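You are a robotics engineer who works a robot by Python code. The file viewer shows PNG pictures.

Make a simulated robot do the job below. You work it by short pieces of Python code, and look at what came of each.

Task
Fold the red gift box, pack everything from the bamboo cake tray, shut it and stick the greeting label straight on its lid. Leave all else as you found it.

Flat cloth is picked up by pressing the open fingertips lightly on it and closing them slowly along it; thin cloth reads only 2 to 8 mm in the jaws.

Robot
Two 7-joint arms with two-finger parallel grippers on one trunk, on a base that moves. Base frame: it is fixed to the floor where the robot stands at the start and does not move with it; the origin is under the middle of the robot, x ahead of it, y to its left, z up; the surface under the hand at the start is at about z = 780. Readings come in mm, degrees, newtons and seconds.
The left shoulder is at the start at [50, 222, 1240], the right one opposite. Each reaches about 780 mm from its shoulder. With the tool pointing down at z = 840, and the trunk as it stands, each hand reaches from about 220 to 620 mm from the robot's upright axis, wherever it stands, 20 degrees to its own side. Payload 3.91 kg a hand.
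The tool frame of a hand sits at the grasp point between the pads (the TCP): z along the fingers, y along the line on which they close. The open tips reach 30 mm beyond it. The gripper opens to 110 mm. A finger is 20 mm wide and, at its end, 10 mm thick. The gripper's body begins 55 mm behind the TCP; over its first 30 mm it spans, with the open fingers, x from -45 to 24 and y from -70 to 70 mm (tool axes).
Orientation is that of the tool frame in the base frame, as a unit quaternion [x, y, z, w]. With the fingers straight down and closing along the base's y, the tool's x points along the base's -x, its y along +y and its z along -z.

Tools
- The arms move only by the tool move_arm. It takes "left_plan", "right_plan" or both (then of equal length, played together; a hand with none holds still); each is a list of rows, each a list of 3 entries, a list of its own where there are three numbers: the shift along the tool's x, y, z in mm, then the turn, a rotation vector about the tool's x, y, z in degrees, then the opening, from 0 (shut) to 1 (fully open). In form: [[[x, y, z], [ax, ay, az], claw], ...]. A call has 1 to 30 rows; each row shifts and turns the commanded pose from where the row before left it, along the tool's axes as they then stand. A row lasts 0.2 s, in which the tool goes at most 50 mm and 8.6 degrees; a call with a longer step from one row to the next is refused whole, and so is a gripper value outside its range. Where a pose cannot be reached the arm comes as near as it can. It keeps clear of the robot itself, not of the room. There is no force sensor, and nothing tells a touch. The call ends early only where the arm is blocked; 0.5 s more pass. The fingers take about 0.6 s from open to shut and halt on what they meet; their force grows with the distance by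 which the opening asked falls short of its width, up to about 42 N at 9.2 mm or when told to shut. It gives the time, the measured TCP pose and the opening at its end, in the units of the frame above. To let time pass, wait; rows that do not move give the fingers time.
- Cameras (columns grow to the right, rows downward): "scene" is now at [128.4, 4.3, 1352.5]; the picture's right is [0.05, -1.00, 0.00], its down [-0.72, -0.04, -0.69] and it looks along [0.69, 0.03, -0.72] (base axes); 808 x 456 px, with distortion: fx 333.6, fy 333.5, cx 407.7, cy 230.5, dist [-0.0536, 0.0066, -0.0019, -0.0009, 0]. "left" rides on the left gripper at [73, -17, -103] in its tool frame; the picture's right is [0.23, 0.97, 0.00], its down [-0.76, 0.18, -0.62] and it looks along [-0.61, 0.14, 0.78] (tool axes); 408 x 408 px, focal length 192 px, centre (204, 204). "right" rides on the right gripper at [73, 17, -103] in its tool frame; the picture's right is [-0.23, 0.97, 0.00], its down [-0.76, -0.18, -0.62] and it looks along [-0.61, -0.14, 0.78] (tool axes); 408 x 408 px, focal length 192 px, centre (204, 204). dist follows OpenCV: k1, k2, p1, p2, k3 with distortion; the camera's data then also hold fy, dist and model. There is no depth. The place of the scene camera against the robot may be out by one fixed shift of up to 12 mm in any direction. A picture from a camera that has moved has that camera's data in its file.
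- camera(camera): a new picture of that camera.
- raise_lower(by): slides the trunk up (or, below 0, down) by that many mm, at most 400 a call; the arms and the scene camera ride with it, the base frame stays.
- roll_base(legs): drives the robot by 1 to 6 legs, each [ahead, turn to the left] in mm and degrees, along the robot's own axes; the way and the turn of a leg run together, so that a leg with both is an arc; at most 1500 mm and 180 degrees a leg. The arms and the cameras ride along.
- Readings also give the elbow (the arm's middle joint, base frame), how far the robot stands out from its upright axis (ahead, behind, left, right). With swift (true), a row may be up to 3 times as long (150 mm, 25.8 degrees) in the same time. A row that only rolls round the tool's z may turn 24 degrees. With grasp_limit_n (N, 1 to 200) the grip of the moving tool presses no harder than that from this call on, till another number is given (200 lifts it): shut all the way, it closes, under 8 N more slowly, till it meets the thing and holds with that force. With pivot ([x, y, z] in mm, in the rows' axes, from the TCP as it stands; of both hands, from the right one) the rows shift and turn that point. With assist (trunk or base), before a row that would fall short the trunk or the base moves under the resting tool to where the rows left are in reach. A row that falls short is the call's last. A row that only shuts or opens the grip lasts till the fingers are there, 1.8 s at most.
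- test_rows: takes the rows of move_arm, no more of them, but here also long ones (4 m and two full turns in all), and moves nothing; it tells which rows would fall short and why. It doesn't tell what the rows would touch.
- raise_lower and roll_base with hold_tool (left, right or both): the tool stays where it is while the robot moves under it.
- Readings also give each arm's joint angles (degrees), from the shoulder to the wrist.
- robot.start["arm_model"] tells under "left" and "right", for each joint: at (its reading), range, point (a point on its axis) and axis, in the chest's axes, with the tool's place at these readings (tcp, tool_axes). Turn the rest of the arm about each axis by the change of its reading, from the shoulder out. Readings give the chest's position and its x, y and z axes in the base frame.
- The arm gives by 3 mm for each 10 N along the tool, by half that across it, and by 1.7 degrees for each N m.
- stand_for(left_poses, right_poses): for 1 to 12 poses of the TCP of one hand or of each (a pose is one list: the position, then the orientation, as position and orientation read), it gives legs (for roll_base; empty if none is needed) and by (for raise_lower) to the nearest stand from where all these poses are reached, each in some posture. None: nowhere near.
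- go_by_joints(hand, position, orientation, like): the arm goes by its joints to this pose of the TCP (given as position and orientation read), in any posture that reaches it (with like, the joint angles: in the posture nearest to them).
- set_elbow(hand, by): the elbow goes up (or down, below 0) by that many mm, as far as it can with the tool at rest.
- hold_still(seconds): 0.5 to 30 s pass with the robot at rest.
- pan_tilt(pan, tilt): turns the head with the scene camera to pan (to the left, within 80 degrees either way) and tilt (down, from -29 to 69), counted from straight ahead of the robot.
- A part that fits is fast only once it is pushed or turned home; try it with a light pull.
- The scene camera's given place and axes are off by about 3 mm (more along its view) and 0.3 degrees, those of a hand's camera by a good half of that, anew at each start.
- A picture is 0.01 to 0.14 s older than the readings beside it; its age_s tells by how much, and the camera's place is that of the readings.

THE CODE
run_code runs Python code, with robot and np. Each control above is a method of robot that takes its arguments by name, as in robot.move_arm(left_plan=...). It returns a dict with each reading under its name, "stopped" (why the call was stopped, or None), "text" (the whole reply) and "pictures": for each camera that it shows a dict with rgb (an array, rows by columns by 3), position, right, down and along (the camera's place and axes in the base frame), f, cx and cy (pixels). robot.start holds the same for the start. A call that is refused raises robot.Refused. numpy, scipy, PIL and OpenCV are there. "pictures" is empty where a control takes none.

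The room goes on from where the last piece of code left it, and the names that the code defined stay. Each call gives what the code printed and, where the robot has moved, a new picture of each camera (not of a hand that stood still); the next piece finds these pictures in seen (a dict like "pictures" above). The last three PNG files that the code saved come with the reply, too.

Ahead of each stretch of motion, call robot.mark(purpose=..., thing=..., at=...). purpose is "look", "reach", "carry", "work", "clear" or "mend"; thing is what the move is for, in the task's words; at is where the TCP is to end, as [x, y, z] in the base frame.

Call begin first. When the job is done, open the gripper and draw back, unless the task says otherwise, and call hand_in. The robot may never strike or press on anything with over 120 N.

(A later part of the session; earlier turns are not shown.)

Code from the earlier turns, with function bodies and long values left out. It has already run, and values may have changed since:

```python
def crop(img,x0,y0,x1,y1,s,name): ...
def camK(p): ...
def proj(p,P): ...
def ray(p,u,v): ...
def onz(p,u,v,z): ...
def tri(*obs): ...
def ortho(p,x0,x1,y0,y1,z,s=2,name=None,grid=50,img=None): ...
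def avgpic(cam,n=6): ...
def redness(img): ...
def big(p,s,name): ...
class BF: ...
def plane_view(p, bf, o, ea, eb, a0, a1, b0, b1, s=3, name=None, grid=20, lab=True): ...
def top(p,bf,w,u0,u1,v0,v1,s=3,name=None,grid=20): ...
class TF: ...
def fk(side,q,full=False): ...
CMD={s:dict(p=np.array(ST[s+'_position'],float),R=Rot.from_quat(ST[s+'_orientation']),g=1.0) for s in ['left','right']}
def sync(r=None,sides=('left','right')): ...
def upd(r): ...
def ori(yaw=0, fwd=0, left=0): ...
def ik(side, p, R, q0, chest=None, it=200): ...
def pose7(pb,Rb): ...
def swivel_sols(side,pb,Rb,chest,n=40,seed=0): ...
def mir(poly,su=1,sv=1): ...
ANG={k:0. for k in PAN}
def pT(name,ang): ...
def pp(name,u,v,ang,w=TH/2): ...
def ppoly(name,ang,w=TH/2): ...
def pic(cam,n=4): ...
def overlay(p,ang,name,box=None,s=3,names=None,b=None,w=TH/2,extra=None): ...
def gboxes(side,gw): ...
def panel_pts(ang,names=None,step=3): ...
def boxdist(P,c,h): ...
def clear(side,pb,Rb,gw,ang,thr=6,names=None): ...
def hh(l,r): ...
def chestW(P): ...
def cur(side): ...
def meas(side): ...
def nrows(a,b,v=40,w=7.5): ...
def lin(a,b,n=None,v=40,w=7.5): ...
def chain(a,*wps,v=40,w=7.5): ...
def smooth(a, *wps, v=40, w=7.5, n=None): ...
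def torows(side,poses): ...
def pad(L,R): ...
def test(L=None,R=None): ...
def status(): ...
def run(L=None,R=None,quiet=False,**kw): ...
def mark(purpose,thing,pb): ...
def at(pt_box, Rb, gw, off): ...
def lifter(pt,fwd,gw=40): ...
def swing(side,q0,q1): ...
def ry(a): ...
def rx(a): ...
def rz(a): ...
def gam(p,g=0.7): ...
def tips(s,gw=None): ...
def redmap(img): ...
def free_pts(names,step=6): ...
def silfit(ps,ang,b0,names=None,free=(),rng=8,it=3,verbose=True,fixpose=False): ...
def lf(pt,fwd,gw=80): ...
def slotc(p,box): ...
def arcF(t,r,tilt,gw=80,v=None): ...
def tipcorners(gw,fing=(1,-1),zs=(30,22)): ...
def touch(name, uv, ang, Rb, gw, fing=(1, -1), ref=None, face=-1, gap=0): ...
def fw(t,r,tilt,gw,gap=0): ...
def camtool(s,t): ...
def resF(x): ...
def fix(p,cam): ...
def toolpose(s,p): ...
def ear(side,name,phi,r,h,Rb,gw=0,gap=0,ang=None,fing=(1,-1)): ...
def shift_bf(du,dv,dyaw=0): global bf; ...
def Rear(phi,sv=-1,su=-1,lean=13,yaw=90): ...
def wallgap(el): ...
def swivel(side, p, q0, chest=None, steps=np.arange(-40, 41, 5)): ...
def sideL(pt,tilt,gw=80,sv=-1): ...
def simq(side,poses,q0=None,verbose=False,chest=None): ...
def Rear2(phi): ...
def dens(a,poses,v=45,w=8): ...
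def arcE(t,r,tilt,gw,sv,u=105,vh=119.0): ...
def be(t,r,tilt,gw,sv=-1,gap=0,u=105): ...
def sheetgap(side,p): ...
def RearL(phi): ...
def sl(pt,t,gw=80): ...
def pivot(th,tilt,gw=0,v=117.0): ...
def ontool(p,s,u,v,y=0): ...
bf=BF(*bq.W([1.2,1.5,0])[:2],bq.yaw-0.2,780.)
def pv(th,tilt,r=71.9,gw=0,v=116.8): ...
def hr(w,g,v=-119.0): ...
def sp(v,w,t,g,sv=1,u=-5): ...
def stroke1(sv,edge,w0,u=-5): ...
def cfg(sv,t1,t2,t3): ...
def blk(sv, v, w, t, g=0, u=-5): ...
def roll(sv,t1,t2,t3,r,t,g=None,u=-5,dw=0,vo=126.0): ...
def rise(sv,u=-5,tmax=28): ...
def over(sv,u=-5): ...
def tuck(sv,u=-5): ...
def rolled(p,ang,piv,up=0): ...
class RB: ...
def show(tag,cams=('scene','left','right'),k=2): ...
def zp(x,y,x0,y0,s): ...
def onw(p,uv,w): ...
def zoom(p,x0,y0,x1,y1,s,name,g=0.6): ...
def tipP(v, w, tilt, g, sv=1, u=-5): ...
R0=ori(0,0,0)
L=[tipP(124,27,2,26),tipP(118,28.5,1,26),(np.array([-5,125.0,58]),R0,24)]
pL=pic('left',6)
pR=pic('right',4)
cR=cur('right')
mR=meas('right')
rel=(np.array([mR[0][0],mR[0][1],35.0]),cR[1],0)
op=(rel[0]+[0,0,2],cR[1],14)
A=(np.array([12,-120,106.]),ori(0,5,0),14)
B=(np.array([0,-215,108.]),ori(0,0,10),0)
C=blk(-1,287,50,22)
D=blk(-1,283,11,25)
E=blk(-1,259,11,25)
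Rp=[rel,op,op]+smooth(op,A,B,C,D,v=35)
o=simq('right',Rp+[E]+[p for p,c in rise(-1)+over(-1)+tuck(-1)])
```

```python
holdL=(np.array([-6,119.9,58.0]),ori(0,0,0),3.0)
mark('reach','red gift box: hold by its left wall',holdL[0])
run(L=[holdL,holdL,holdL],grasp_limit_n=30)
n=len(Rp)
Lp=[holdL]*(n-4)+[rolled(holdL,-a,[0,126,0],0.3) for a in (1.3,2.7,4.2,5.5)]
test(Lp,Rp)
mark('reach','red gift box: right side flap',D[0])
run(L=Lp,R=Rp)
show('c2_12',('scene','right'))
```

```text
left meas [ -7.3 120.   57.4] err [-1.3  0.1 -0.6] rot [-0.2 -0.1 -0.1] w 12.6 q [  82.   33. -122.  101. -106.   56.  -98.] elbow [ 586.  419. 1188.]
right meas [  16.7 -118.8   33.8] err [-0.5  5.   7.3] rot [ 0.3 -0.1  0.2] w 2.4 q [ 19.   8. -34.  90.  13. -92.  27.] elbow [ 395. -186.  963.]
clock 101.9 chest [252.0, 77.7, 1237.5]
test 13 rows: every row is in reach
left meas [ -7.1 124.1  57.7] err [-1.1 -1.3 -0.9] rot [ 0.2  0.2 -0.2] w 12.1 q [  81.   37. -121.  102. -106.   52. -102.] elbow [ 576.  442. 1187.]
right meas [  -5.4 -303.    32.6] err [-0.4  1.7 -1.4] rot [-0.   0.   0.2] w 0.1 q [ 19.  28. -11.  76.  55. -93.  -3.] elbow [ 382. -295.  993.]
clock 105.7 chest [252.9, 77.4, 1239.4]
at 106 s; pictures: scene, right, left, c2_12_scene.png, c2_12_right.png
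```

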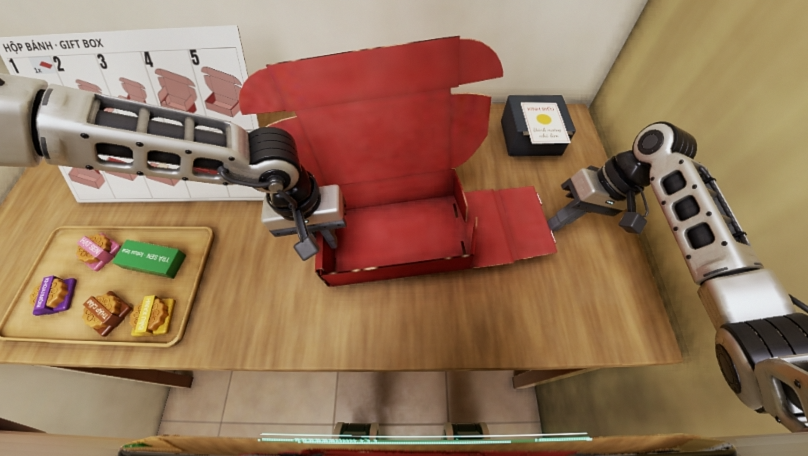

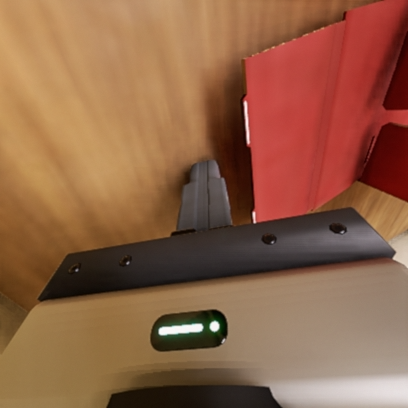

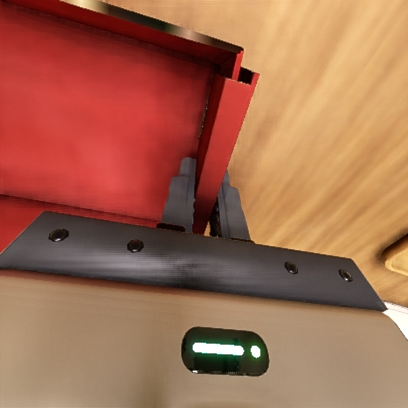

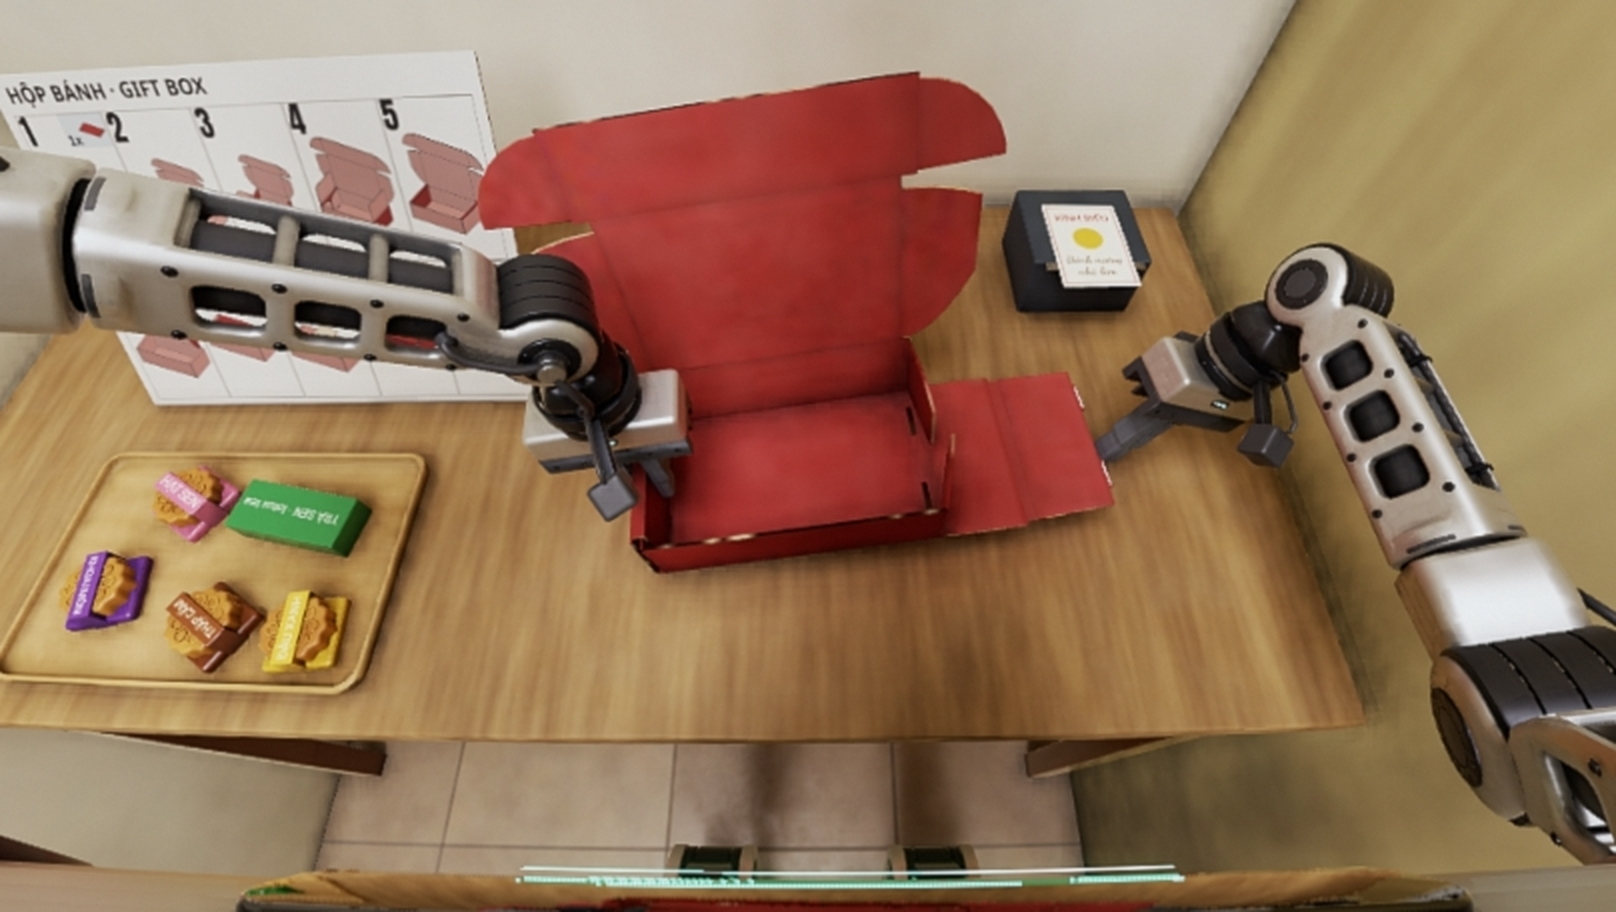

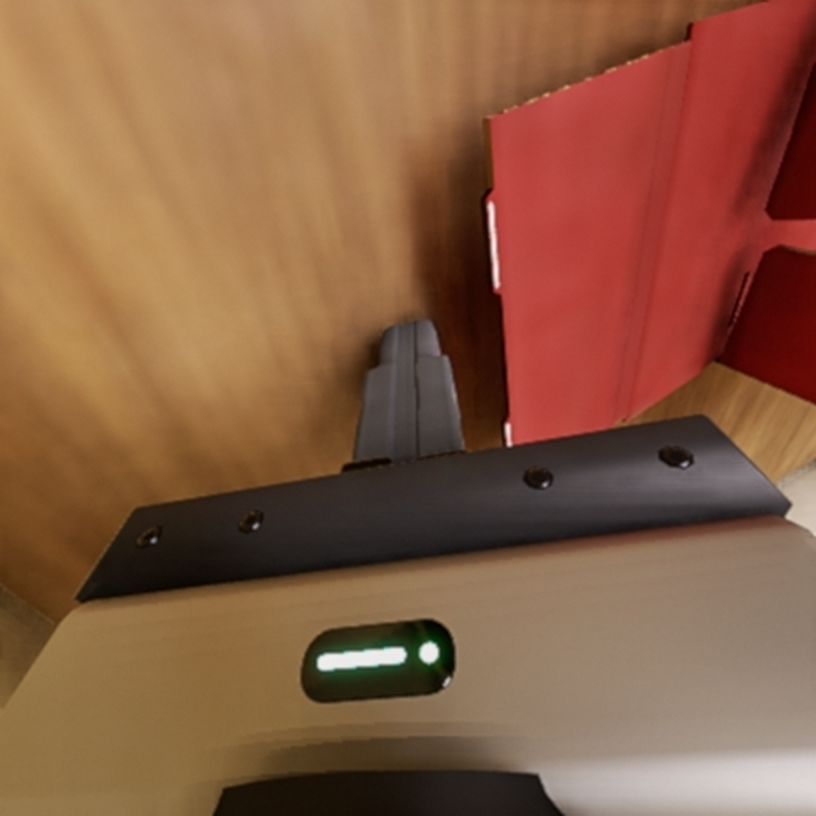

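```python
pR=pic('right',4); pS=pic('scene',4)
for a,b in [((244.5,59),(556,251)),((346,12),(513,262))]:
    try:
        X=tri([(pR,*a),(pS,*b)]); print(X, bf.B(X[0] if isinstance(X,tuple) else X))
    except Exception as e: print(e)
zoom(pS,430,150,580,290,7,'c2_13_zoomS.png')
```

```text
not enough values to unpack (expected 3, got 2)
not enough values to unpack (expected 3, got 2)
at 106 s; pictures: c2_13_zoomS.png
```

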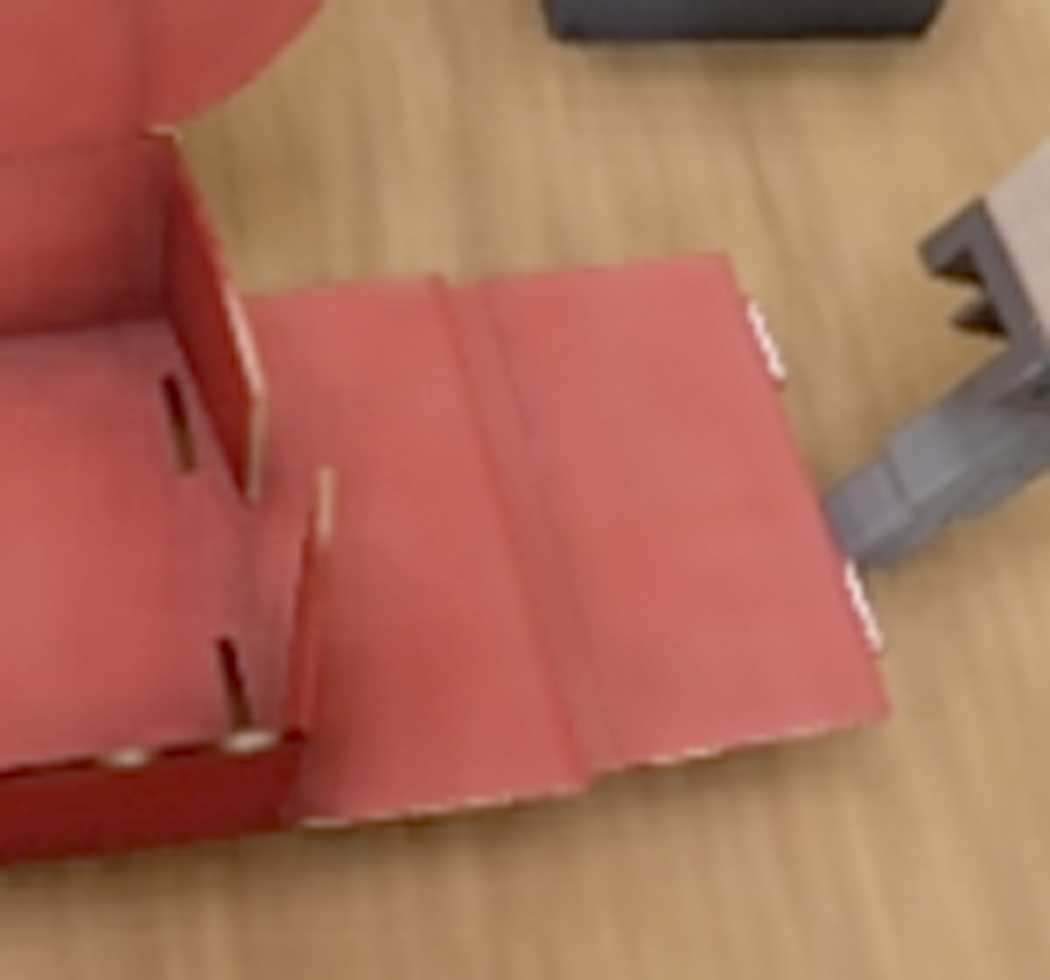

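```python
def T2(*obs):
    X,e=tri(*obs); return bf.B(X).round(1),np.round(e,1)
print(T2((pR,244.5,59),(pS,*zp(888,712,430,150,7))))
print(T2((pR,346,12),(pS,*zp(588,788,430,150,7))))
print('fe tip',T2((pR,384,106),(pS,*zp(325,545,430,150,7))), onw(pS,zp(325,470,430,150,7),23+56))
print('be tip',T2((pR,383,124),(pS,*zp(255,497,430,150,7))))
```

```text
(array([ -70.8, -266.8,   34.2]), array([0.8, 0.8]))
(array([ -78.1, -190.9,   27. ]), array([0.1, 0.1]))
fe tip (array([ -11. , -139.1,   35.8]), array([1.7, 1.7])) [ -13.29816114 -130.69236281   79.        ]
be tip (array([   7.8, -125.6,   32.3]), array([0.9, 0.9]))
at 106 s; pictures: none, as the robot has not moved
```

```python
E=blk(-1,260,11,25)
holdL2=(np.array([-6,119.9,54.5]),ori(0,0,0),3.0)
RS=[p for p,c in rise(-1)]
E2=blk(-1,258,13,25)
Rp=[blk(-1,271,11,25),E,E2]+smooth(E2,*RS[:5],v=22,w=4)
Lp=[cur('left')]*2+[rolled(holdL,-3.6,[0,126,0]),rolled(holdL,-1.6,[0,126,0]),holdL,holdL2]
Lp+= [holdL2]*(len(Rp)-len(Lp))
print(len(Rp),[p[0].round() .tolist() for p in Rp])
mark('work','red gift box: raise right side wall',Rp[-1][0])
run(L=Lp,R=Rp)
show('c2_14',('scene','right'))
```

```text
9 [[-5.0, -293.0, 34.0], [-5.0, -282.0, 34.0], [-5.0, -280.0, 36.0], [-5.0, -272.0, 54.0], [-5.0, -264.0, 73.0], [-5.0, -253.0, 90.0], [-5.0, -240.0, 105.0], [-5.0, -225.0, 118.0], [-5.0, -206.0, 126.0]]
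left meas [ -6.4 120.9  55.9] err [-0.4  1.   1.4] rot [ 0.1  0.1 -0.2] w 12.1 q [  81.   33. -122.  101. -106.   57.  -99.] elbow [ 586.  419. 1192.]
right meas [  -5.1 -203.6  125.7] err [-0.1  2.7 -0.1] rot [-0.2  0.2  0. ] w 7.9 q [  22.   26.  -17.   97.   59. -102.   20.] elbow [ 391. -281.  995.]
clock 108.1 chest [252.5, 76.3, 1239.0]
at 108 s; pictures: scene, right, left, c2_14_scene.png, c2_14_right.png
```

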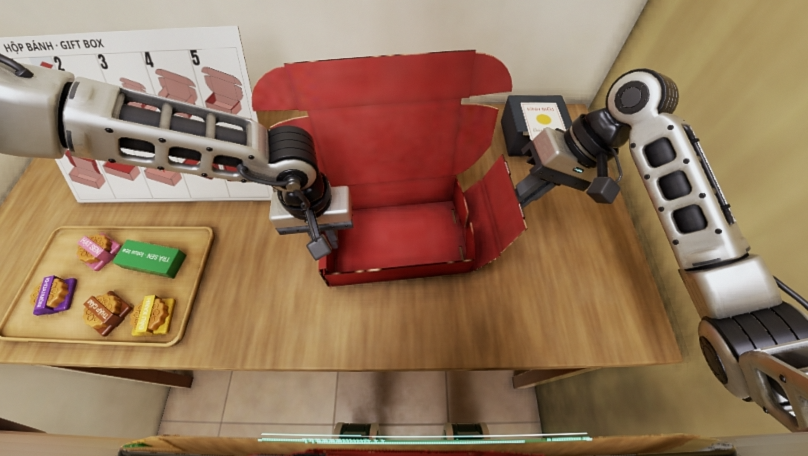

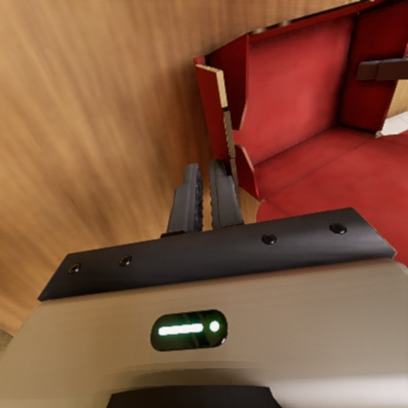

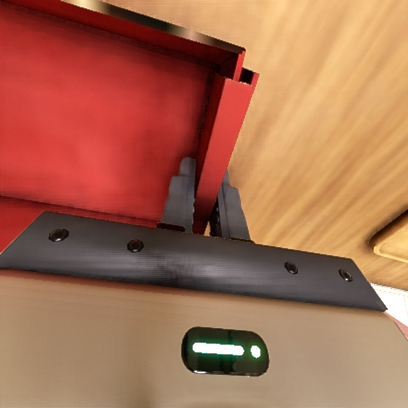

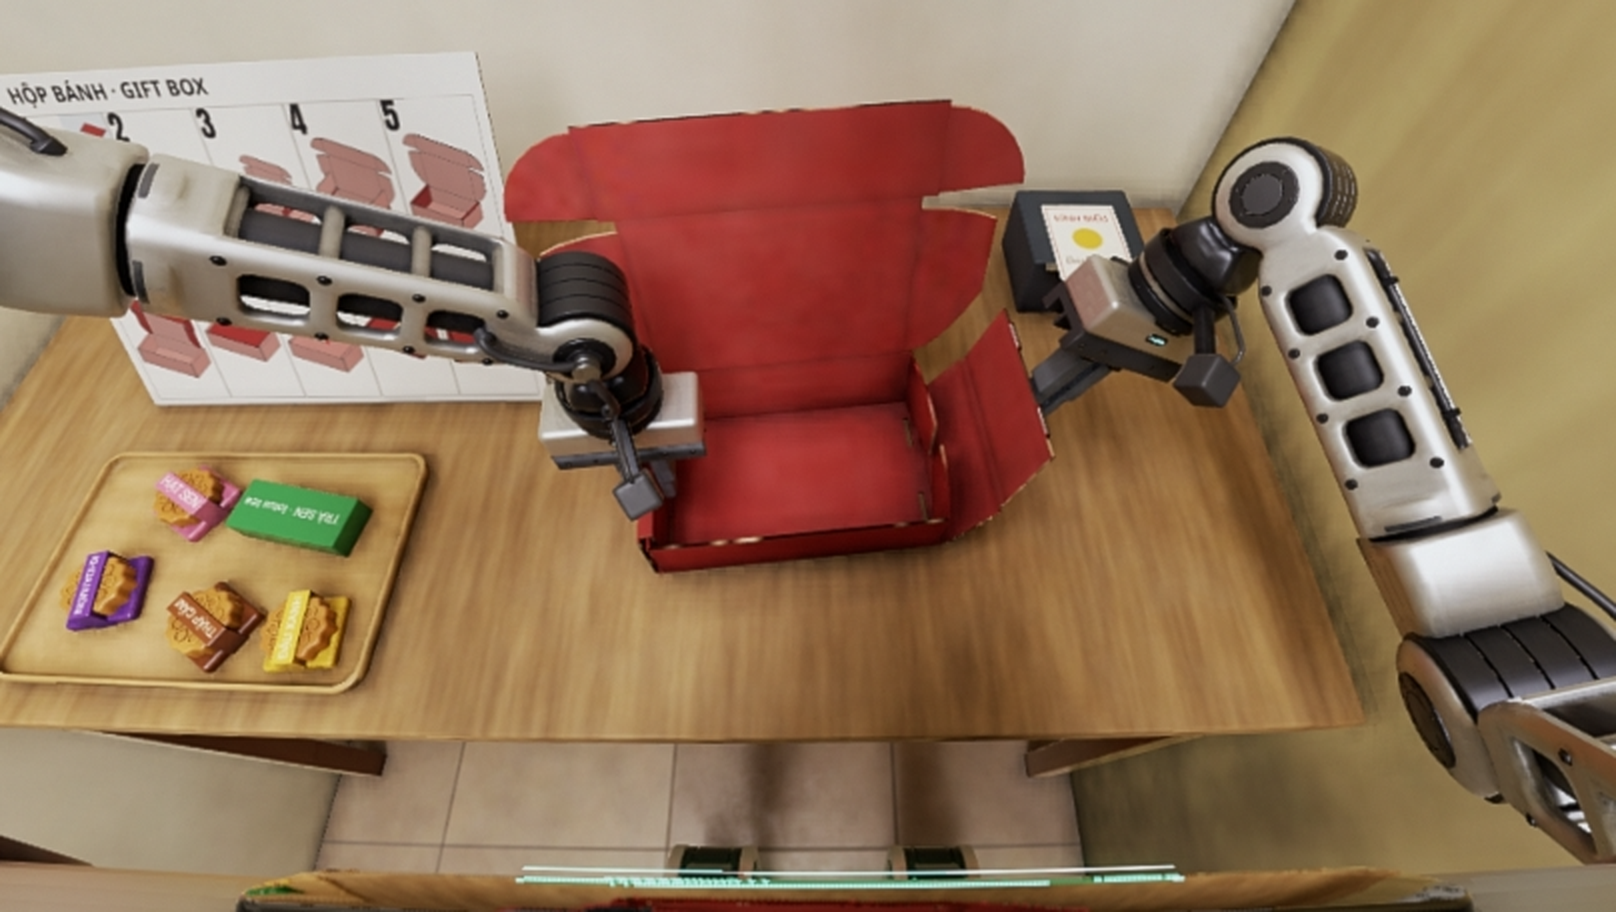

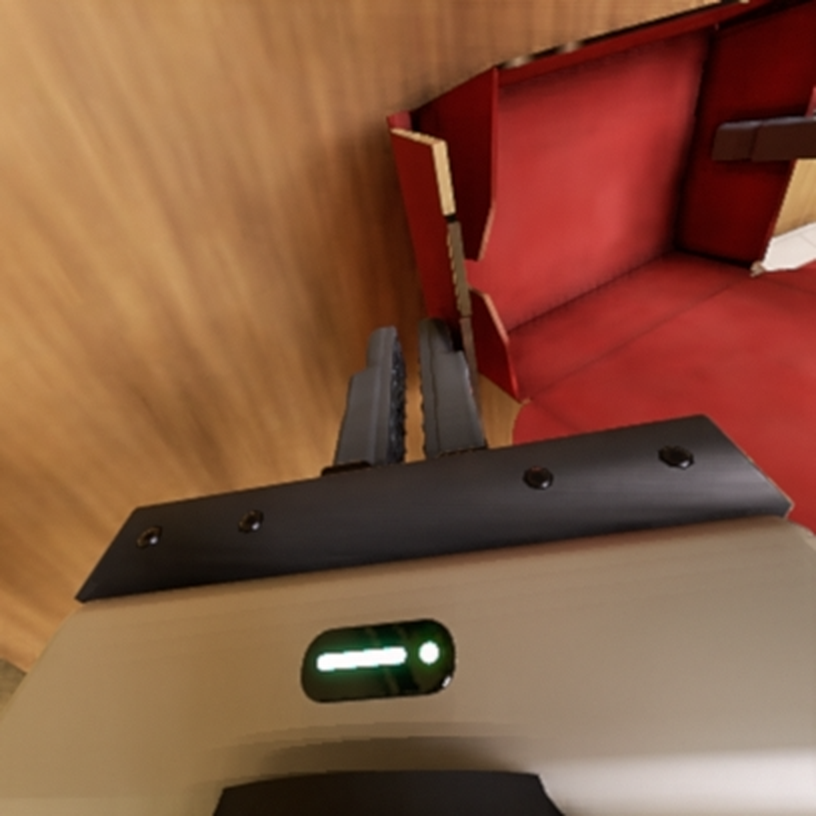

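```python
CMD['right']['p']=CMD['right']['p']+bf.R.apply([0,2.0,0])
W=RS[5:]+[p for p,c in over(-1)+tuck(-1)[:2]]
Rp=smooth(cur('right'),*W,v=13,w=4)
print(len(Rp)); simq('right',Rp); print(min(hh(cur('left'),p)[0] for p in Rp))
mark('work','red gift box: fold right inner wall over the ears',Rp[-1][0])
run(R=Rp)
show('c2_15',('scene','right'))
pR=pic('right',6); zoom(pR,120,20,290,220,6,'c2_15_zoom.png')
```

```text
12
right wallgap [59, 65, 71, 78, 86, 93, 99, 105, 109, 112, 114, 117] maxerr 0.0 qmin [  22.   14.  -40.   92.   33. -104.   22.] qmax [ 26.  24. -18. 101.  58. -99.  35.] end [ 26.  14. -40.  92.  33. -99.  35.]
120.0
left meas [ -6.3 120.7  55.8] err [-0.3  0.8  1.3] rot [ 0.2 -0.  -0.2] w 12.1 q [  81.   33. -122.  101. -106.   57.  -98.] elbow [ 589.  419. 1193.]
right meas [  -6.8 -108.3   65.5] err [-1.8  1.8  1.9] rot [-0.2 -0.2  0.1] w 37.3 q [ 26.  15. -41.  93.  34. -99.  36.] elbow [ 423. -223.  986.]
clock 110.9 chest [252.4, 76.6, 1239.5]
at 111 s; pictures: scene, right, c2_15_scene.png, c2_15_right.png, c2_15_zoom.png
```

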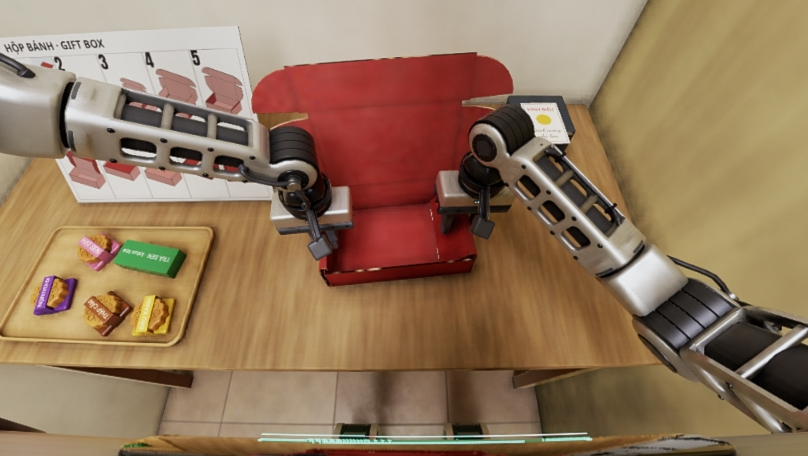

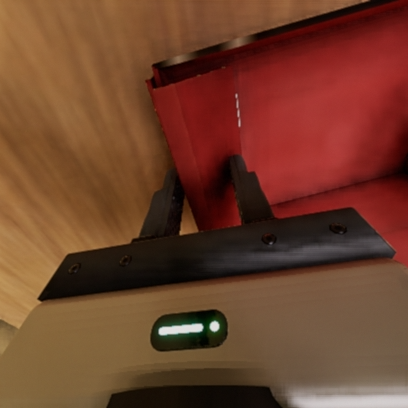

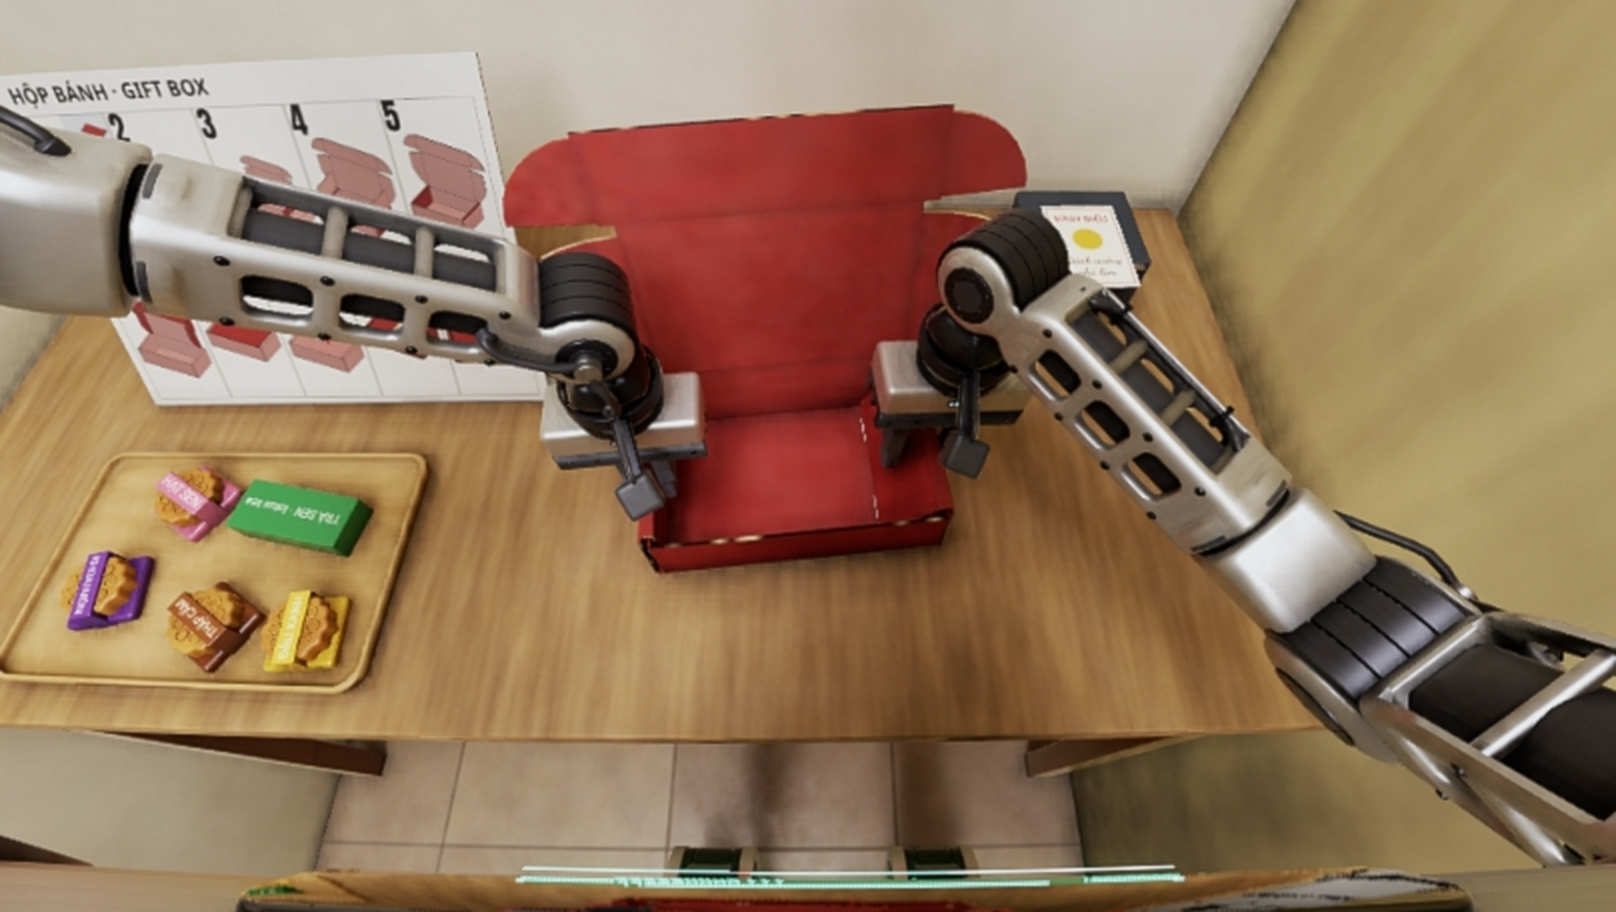

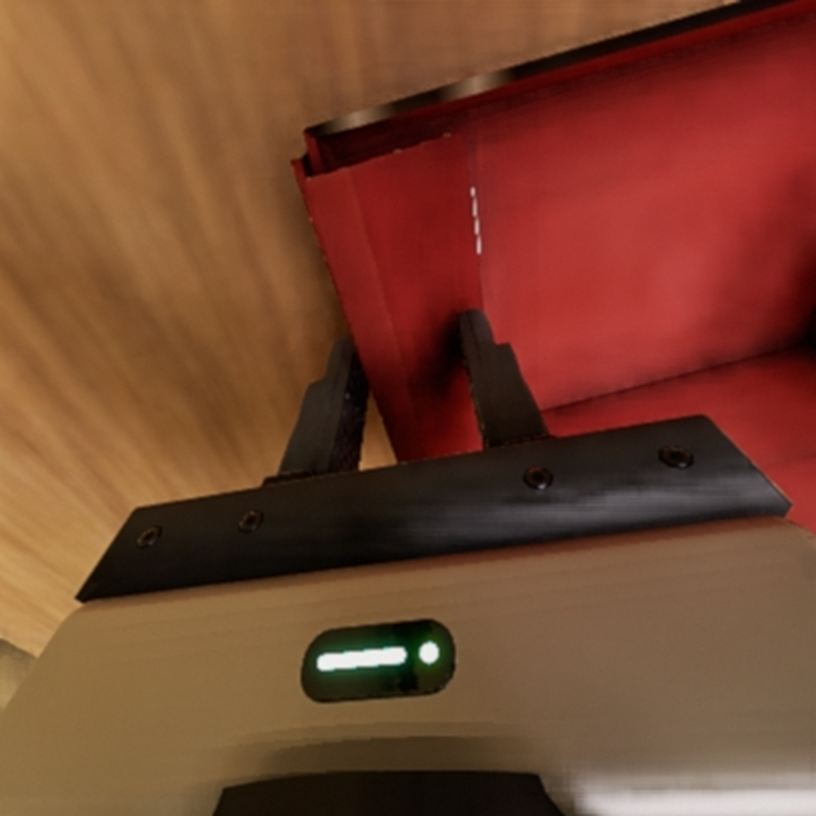

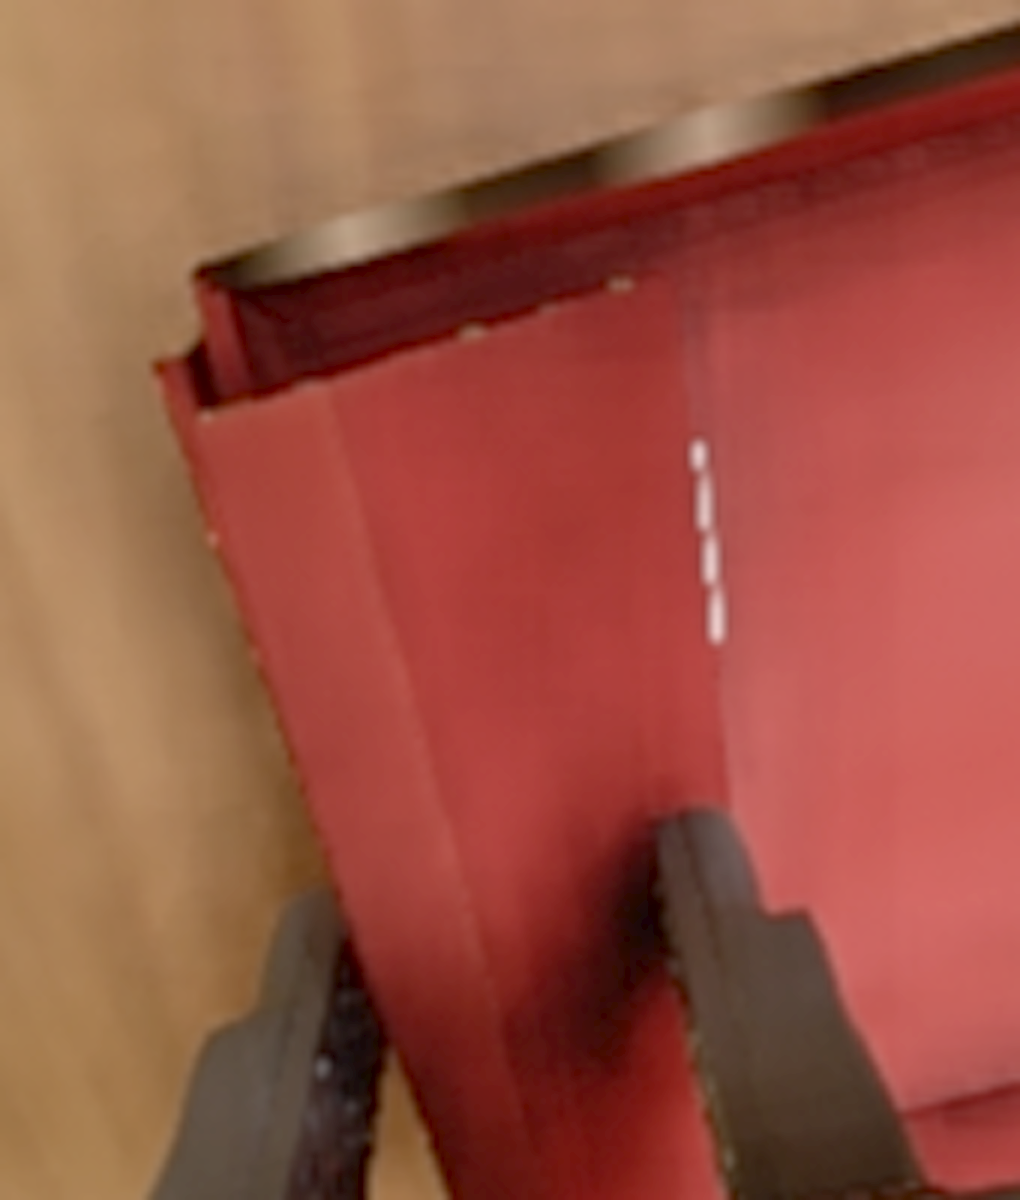

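```python
pS=pic('scene',4)
for nm,(x,y),ws in [('spine in',(330,388),[70,74,77]),('spine out',(200,415),[71]),('outer corner',(157,367),[70]),('front top corner',(193,275),[67]),('tab',(703,445),[12,16,20])]:
    print(nm,[onw(pR,zp(x,y,120,20,6),w).round(1) for w in ws])
m=meas('right'); print('tip meas',m[0]+m[1].apply([0,m[2]/2,30])); c=cur('right'); print('tip cmd',c[0]+c[1].apply([0,c[2]/2,30]))
print(T2((pR,*zp(703,445,120,20,6)),(pS,438,259)))
```

```text
spine in [array([ -72.6, -109.8,   70. ]), array([ -72.9, -109.7,   74. ]), array([ -73.2, -109.6,   77. ])]
spine out [array([ -73.3, -119.6,   71. ])]
outer corner [array([ -76.8, -121.6,   70. ])]
front top corner [array([ -81.3, -117.3,   67. ])]
tab [array([-50.9, -68.9,  12. ]), array([-51.7, -69.8,  16. ]), array([-52.4, -70.8,  20. ])]
tip meas [ -6.74472751 -86.23562836  37.90500415]
tip cmd [ -5.         -86.95560879  36.21303785]
(array([-50.1, -68.1,   9.8]), array([0.5, 0.5]))
at 111 s; pictures: none, as the robot has not moved
```

```python
Rp=[tipP(v,w,t,g,-1) for v,w,t,g in [(94,32.5,-5,35),(101,30.6,-3,31),(107,30.8,-1,28),(112.5,31.3,1,26),(117.5,31.7,2.5,26),(121.5,31.8,3.5,26),(123.5,31.5,3.5,26),(123.5,28,3.5,26),(123.5,24.5,3.5,26),(123.5,21,3.5,26),(123.5,19.5,3.5,26)]]
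Lp=[(holdL2[0]+[0,d,0],ori(0,0,d*0.2),3.0) for d in (0,1,2.5,4,5.5,6.5,7,7,7,7,7)]
mark('work','red gift box: press right tabs into their slots',Rp[-1][0])
run(L=Lp[:7],R=Rp[:7],grasp_limit_n=30)
pR=pic('right',6); zoom(pR,120,20,290,220,6,'c2_16_zoom.png')
```

```text
left meas [ -7.  116.2  54.3] err [ -1.  -10.7  -0.2] rot [-1.6 -0.2 -0.4] w 12.3 q [  81.   32. -121.  101. -106.   56.  -99.] elbow [ 586.  420. 1187.]
right meas [  -8.3 -127.    63.8] err [-3.3  7.6  1.6] rot [ 1.8 -0.2  0.4] w 28.0 q [  28.   16.  -45.   93.   30. -103.   38.] elbow [ 430. -226.  991.]
clock 112.7 chest [253.0, 77.2, 1240.1]
at 113 s; pictures: scene, right, left, c2_16_zoom.png
```

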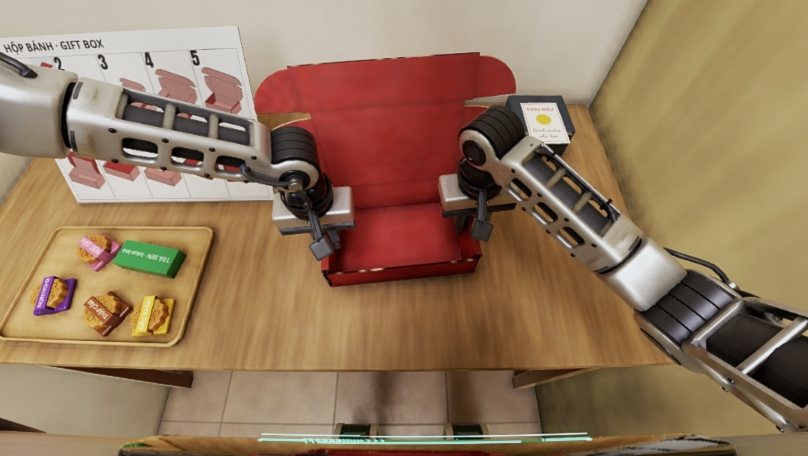

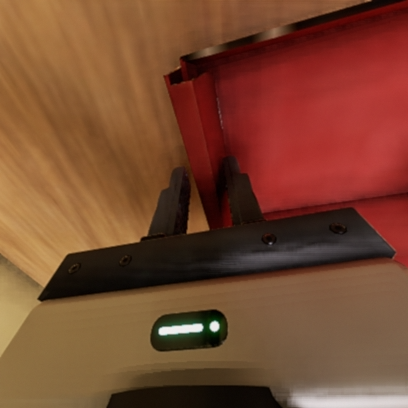

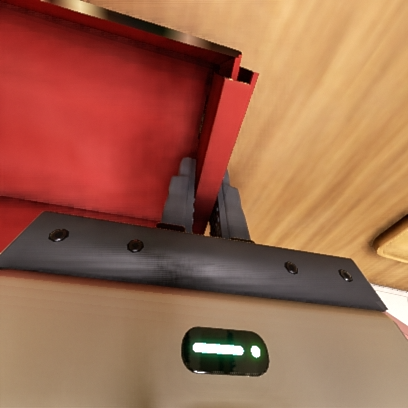

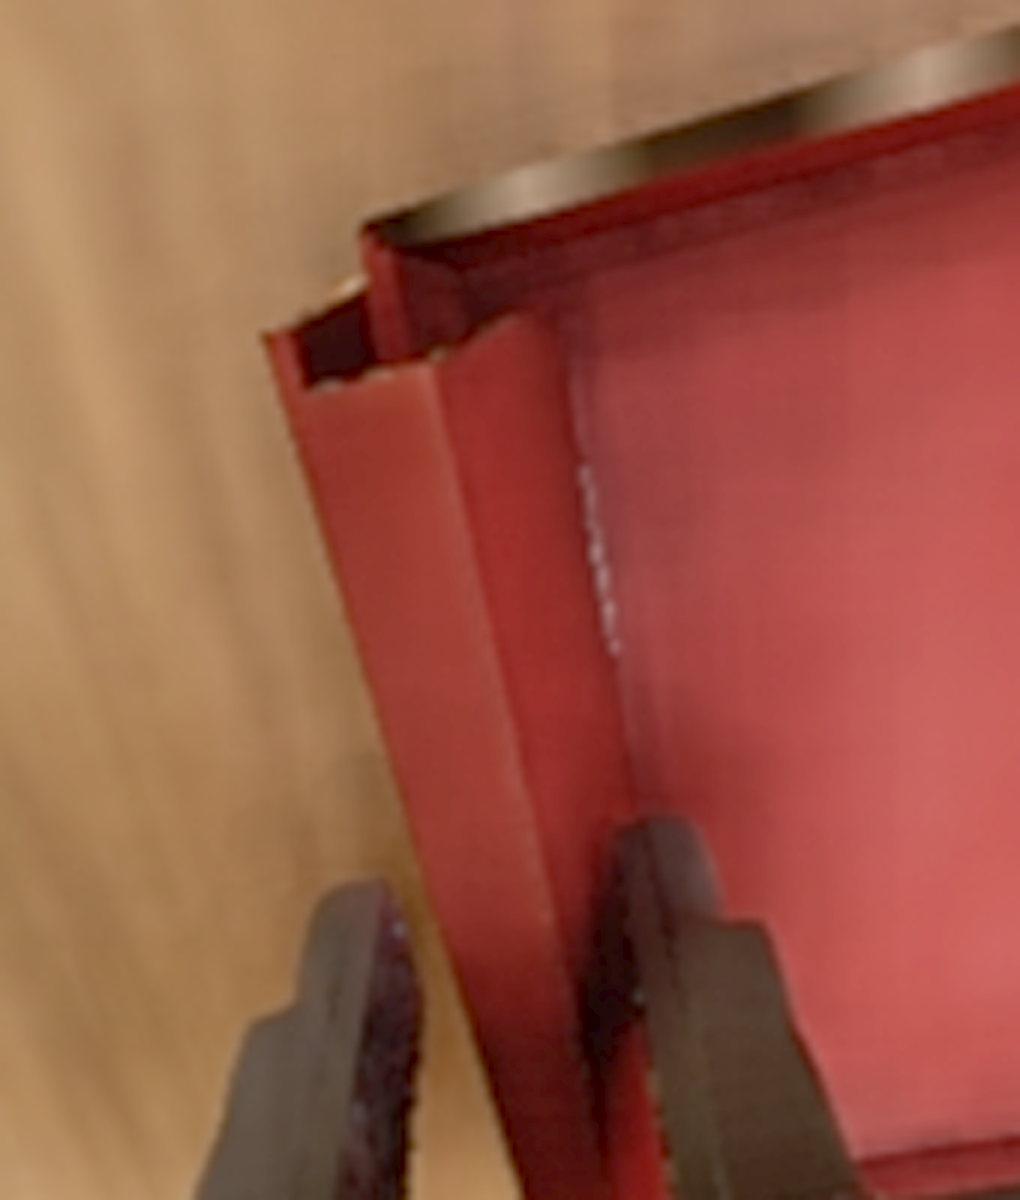

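```python
for nm,(x,y),ws in [('spine in',(435,360),[72]),('spine out',(308,390),[71]),('outer corner',(262,335),[70]),('front top corner',(362,232),[67]),('tab',(583,470),[3]),('tab',(616,650),[3]),('spine in far',(605,1180),[72])]:
    print(nm,[onw(pR,zp(x,y,120,20,6),w).round(1) for w in ws])
m=meas('right'); print('tip meas',m[0]+m[1].apply([0,m[2]/2,30])); c=cur('right'); print('tip cmd',c[0]+c[1].apply([0,c[2]/2,30]))
pS=pic('scene',6); zoom(pS,400,190,500,290,9,'c2_17_zoomS.png')
```

```text
spine in [array([ -73.4, -121.1,   72. ])]
spine out [array([ -73.5, -130.8,   71. ])]
outer corner [array([ -77.4, -133.1,   70. ])]
front top corner [array([ -81.4, -124.7,   67. ])]
tab [array([ -51.6, -112.9,    3. ])]
tab [array([ -28.5, -112.5,    3. ])]
spine in far [array([   7.4, -122.8,   72. ])]
tip meas [  -8.31341653 -113.95600616   33.39287608]
tip cmd [  -5.  -123.5   31.5]
at 113 s; pictures: c2_17_zoomS.png
```

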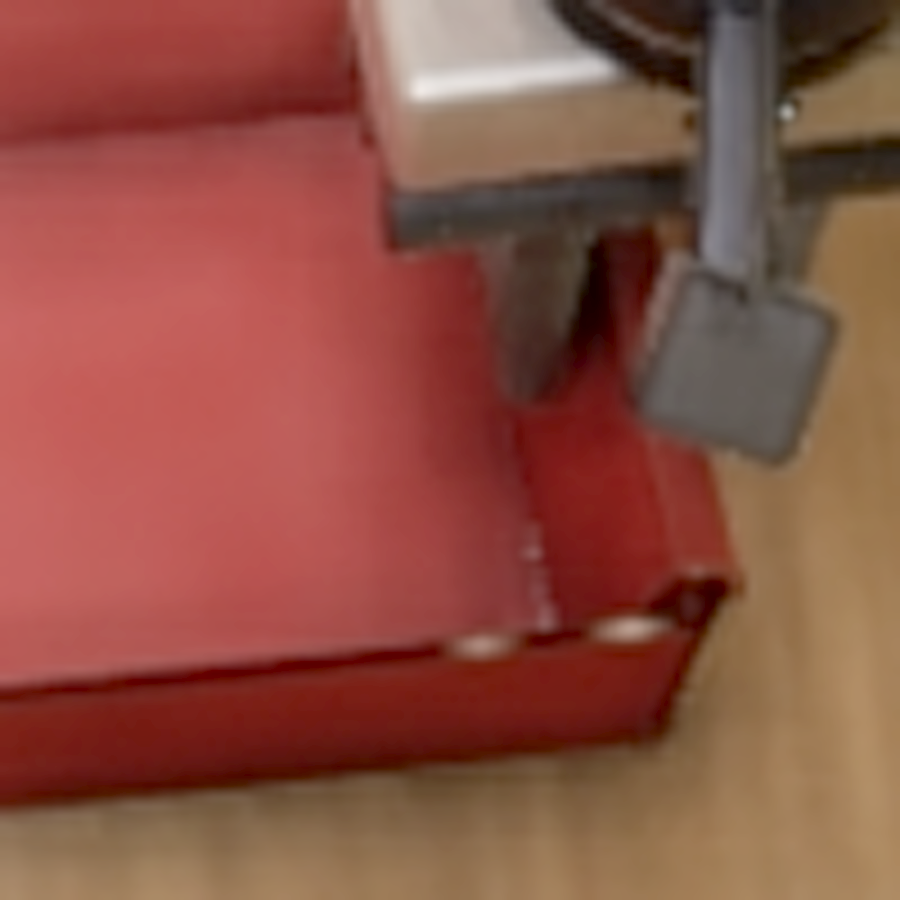

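```python
Rp=[tipP(v,w,t,g,-1) for v,w,t,g in [(125,34,3.5,26),(127.5,35,4,26),(130,35,4.3,26),(131,34,4.3,26)]]
mark('work','red gift box: press right tabs into their slots',Rp[-1][0])
run(R=Rp)
pR=pic('right',6); zoom(pR,120,20,290,220,6,'c2_18_zoom.png')
```

```text
left meas [ -7.1 115.7  54.3] err [ -1.1 -11.2  -0.2] rot [-1.9  0.  -0.2] w 12.3 q [  81.   32. -121.  101. -106.   56.  -98.] elbow [ 586.  420. 1187.]
right meas [  -8.3 -130.5   66.4] err [-3.3 11.2  1.5] rot [ 1.8 -0.2  0.5] w 28.7 q [  29.   16.  -45.   93.   29. -103.   38.] elbow [ 428. -230.  992.]
clock 113.7 chest [253.4, 77.6, 1240.0]
at 114 s; pictures: scene, right, c2_18_zoom.png
```

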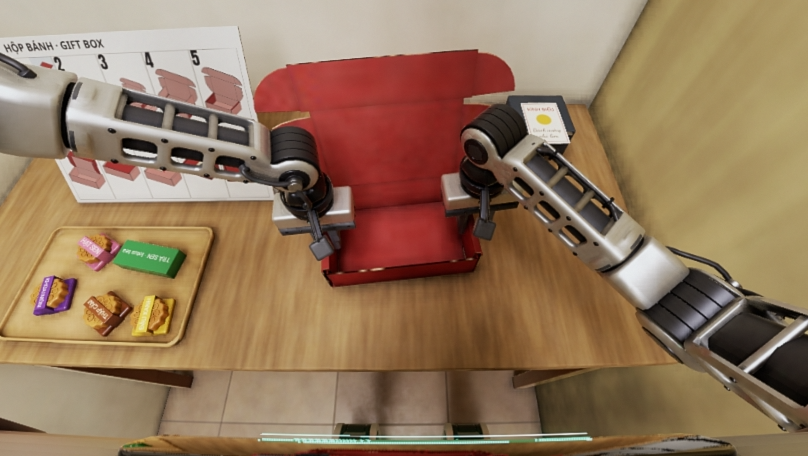

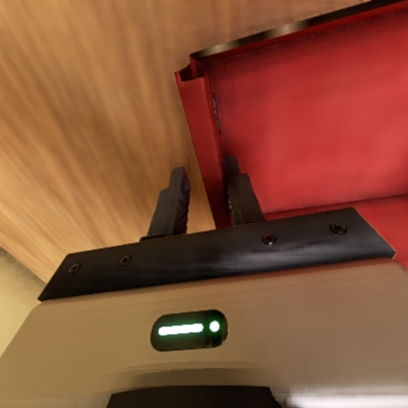

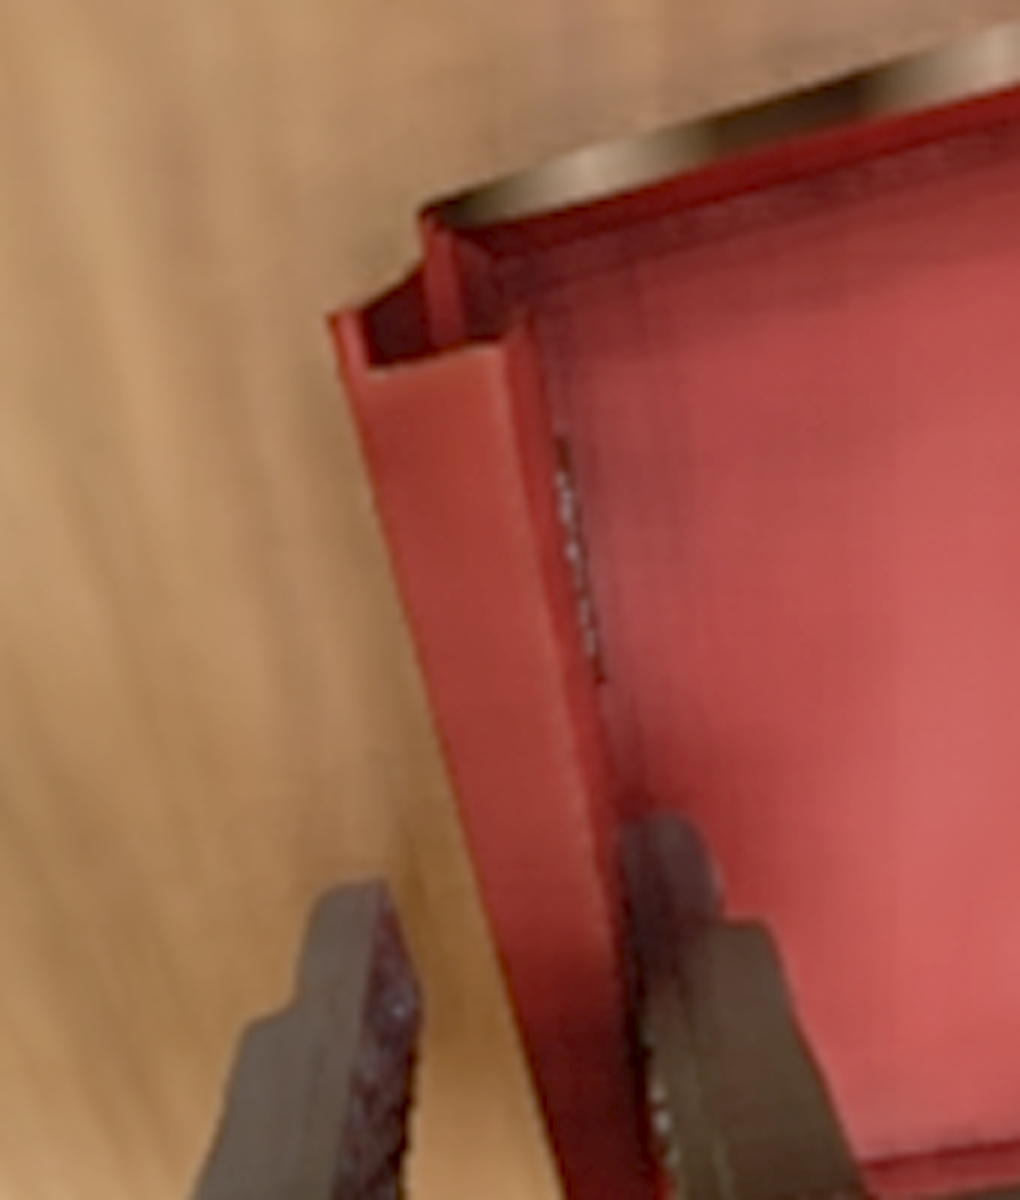

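```python
Rp=[tipP(v,w,t,g,-1) for v,w,t,g in [(130.5,30.5,4.3,26),(130,27,4.3,26),(130,24,4.3,26),(130,22.5,4.3,26)]]
mark('work','red gift box: press right inner wall home',Rp[-1][0])
run(R=Rp)
pR=pic('right',6); zoom(pR,120,20,290,220,6,'c2_19_zoom.png')
Rp=[tipP(123,26.5,2.5,26,-1),tipP(116,29,1,26,-1),(np.array([-5,-123.5,59]),R0,24)]
Lp=[(holdL2[0]+[0,d,z],ori(0,0,t),3.0) for d,z,t in ((3,0,0.8),(-1,0.5,0.3),(-3,1,0))]
mark('clear','red gift box: ease off the right wall',Rp[-1][0])
run(L=Lp,R=Rp)
pR=pic('right',6); zoom(pR,120,20,290,220,6,'c2_20_zoom.png')
```

```text
left meas [ -7.4 115.9  56.3] err [ -1.4 -11.    1.8] rot [-1.6  0.  -0.3] w 12.3 q [  81.   32. -121.  100. -106.   56.  -98.] elbow [ 591.  419. 1192.]
right meas [  -6.1 -129.9   60.5] err [-1.1 10.8  7.1] rot [ 1.8 -0.2  0.7] w 28.1 q [  28.   16.  -45.   92.   29. -102.   37.] elbow [ 430. -227.  990.]
clock 114.8 chest [252.5, 77.6, 1240.1]
left meas [ -7.3 115.9  56.3] err [-1.3 -1.   0.8] rot [-0.1  0.  -0.3] w 12.2 q [  81.   32. -121.  101. -106.   56.  -98.] elbow [ 592.  419. 1192.]
right meas [  -5.1 -124.4   59.8] err [-0.1 -0.9  0.8] rot [-0.1 -0.1  0.2] w 24.1 q [  28.   15.  -44.   92.   30. -101.   37.] elbow [ 428. -225.  990.]
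clock 116.0 chest [253.2, 77.5, 1240.0]
at 116 s; pictures: scene, right, c2_19_zoom.png, c2_20_zoom.png
```

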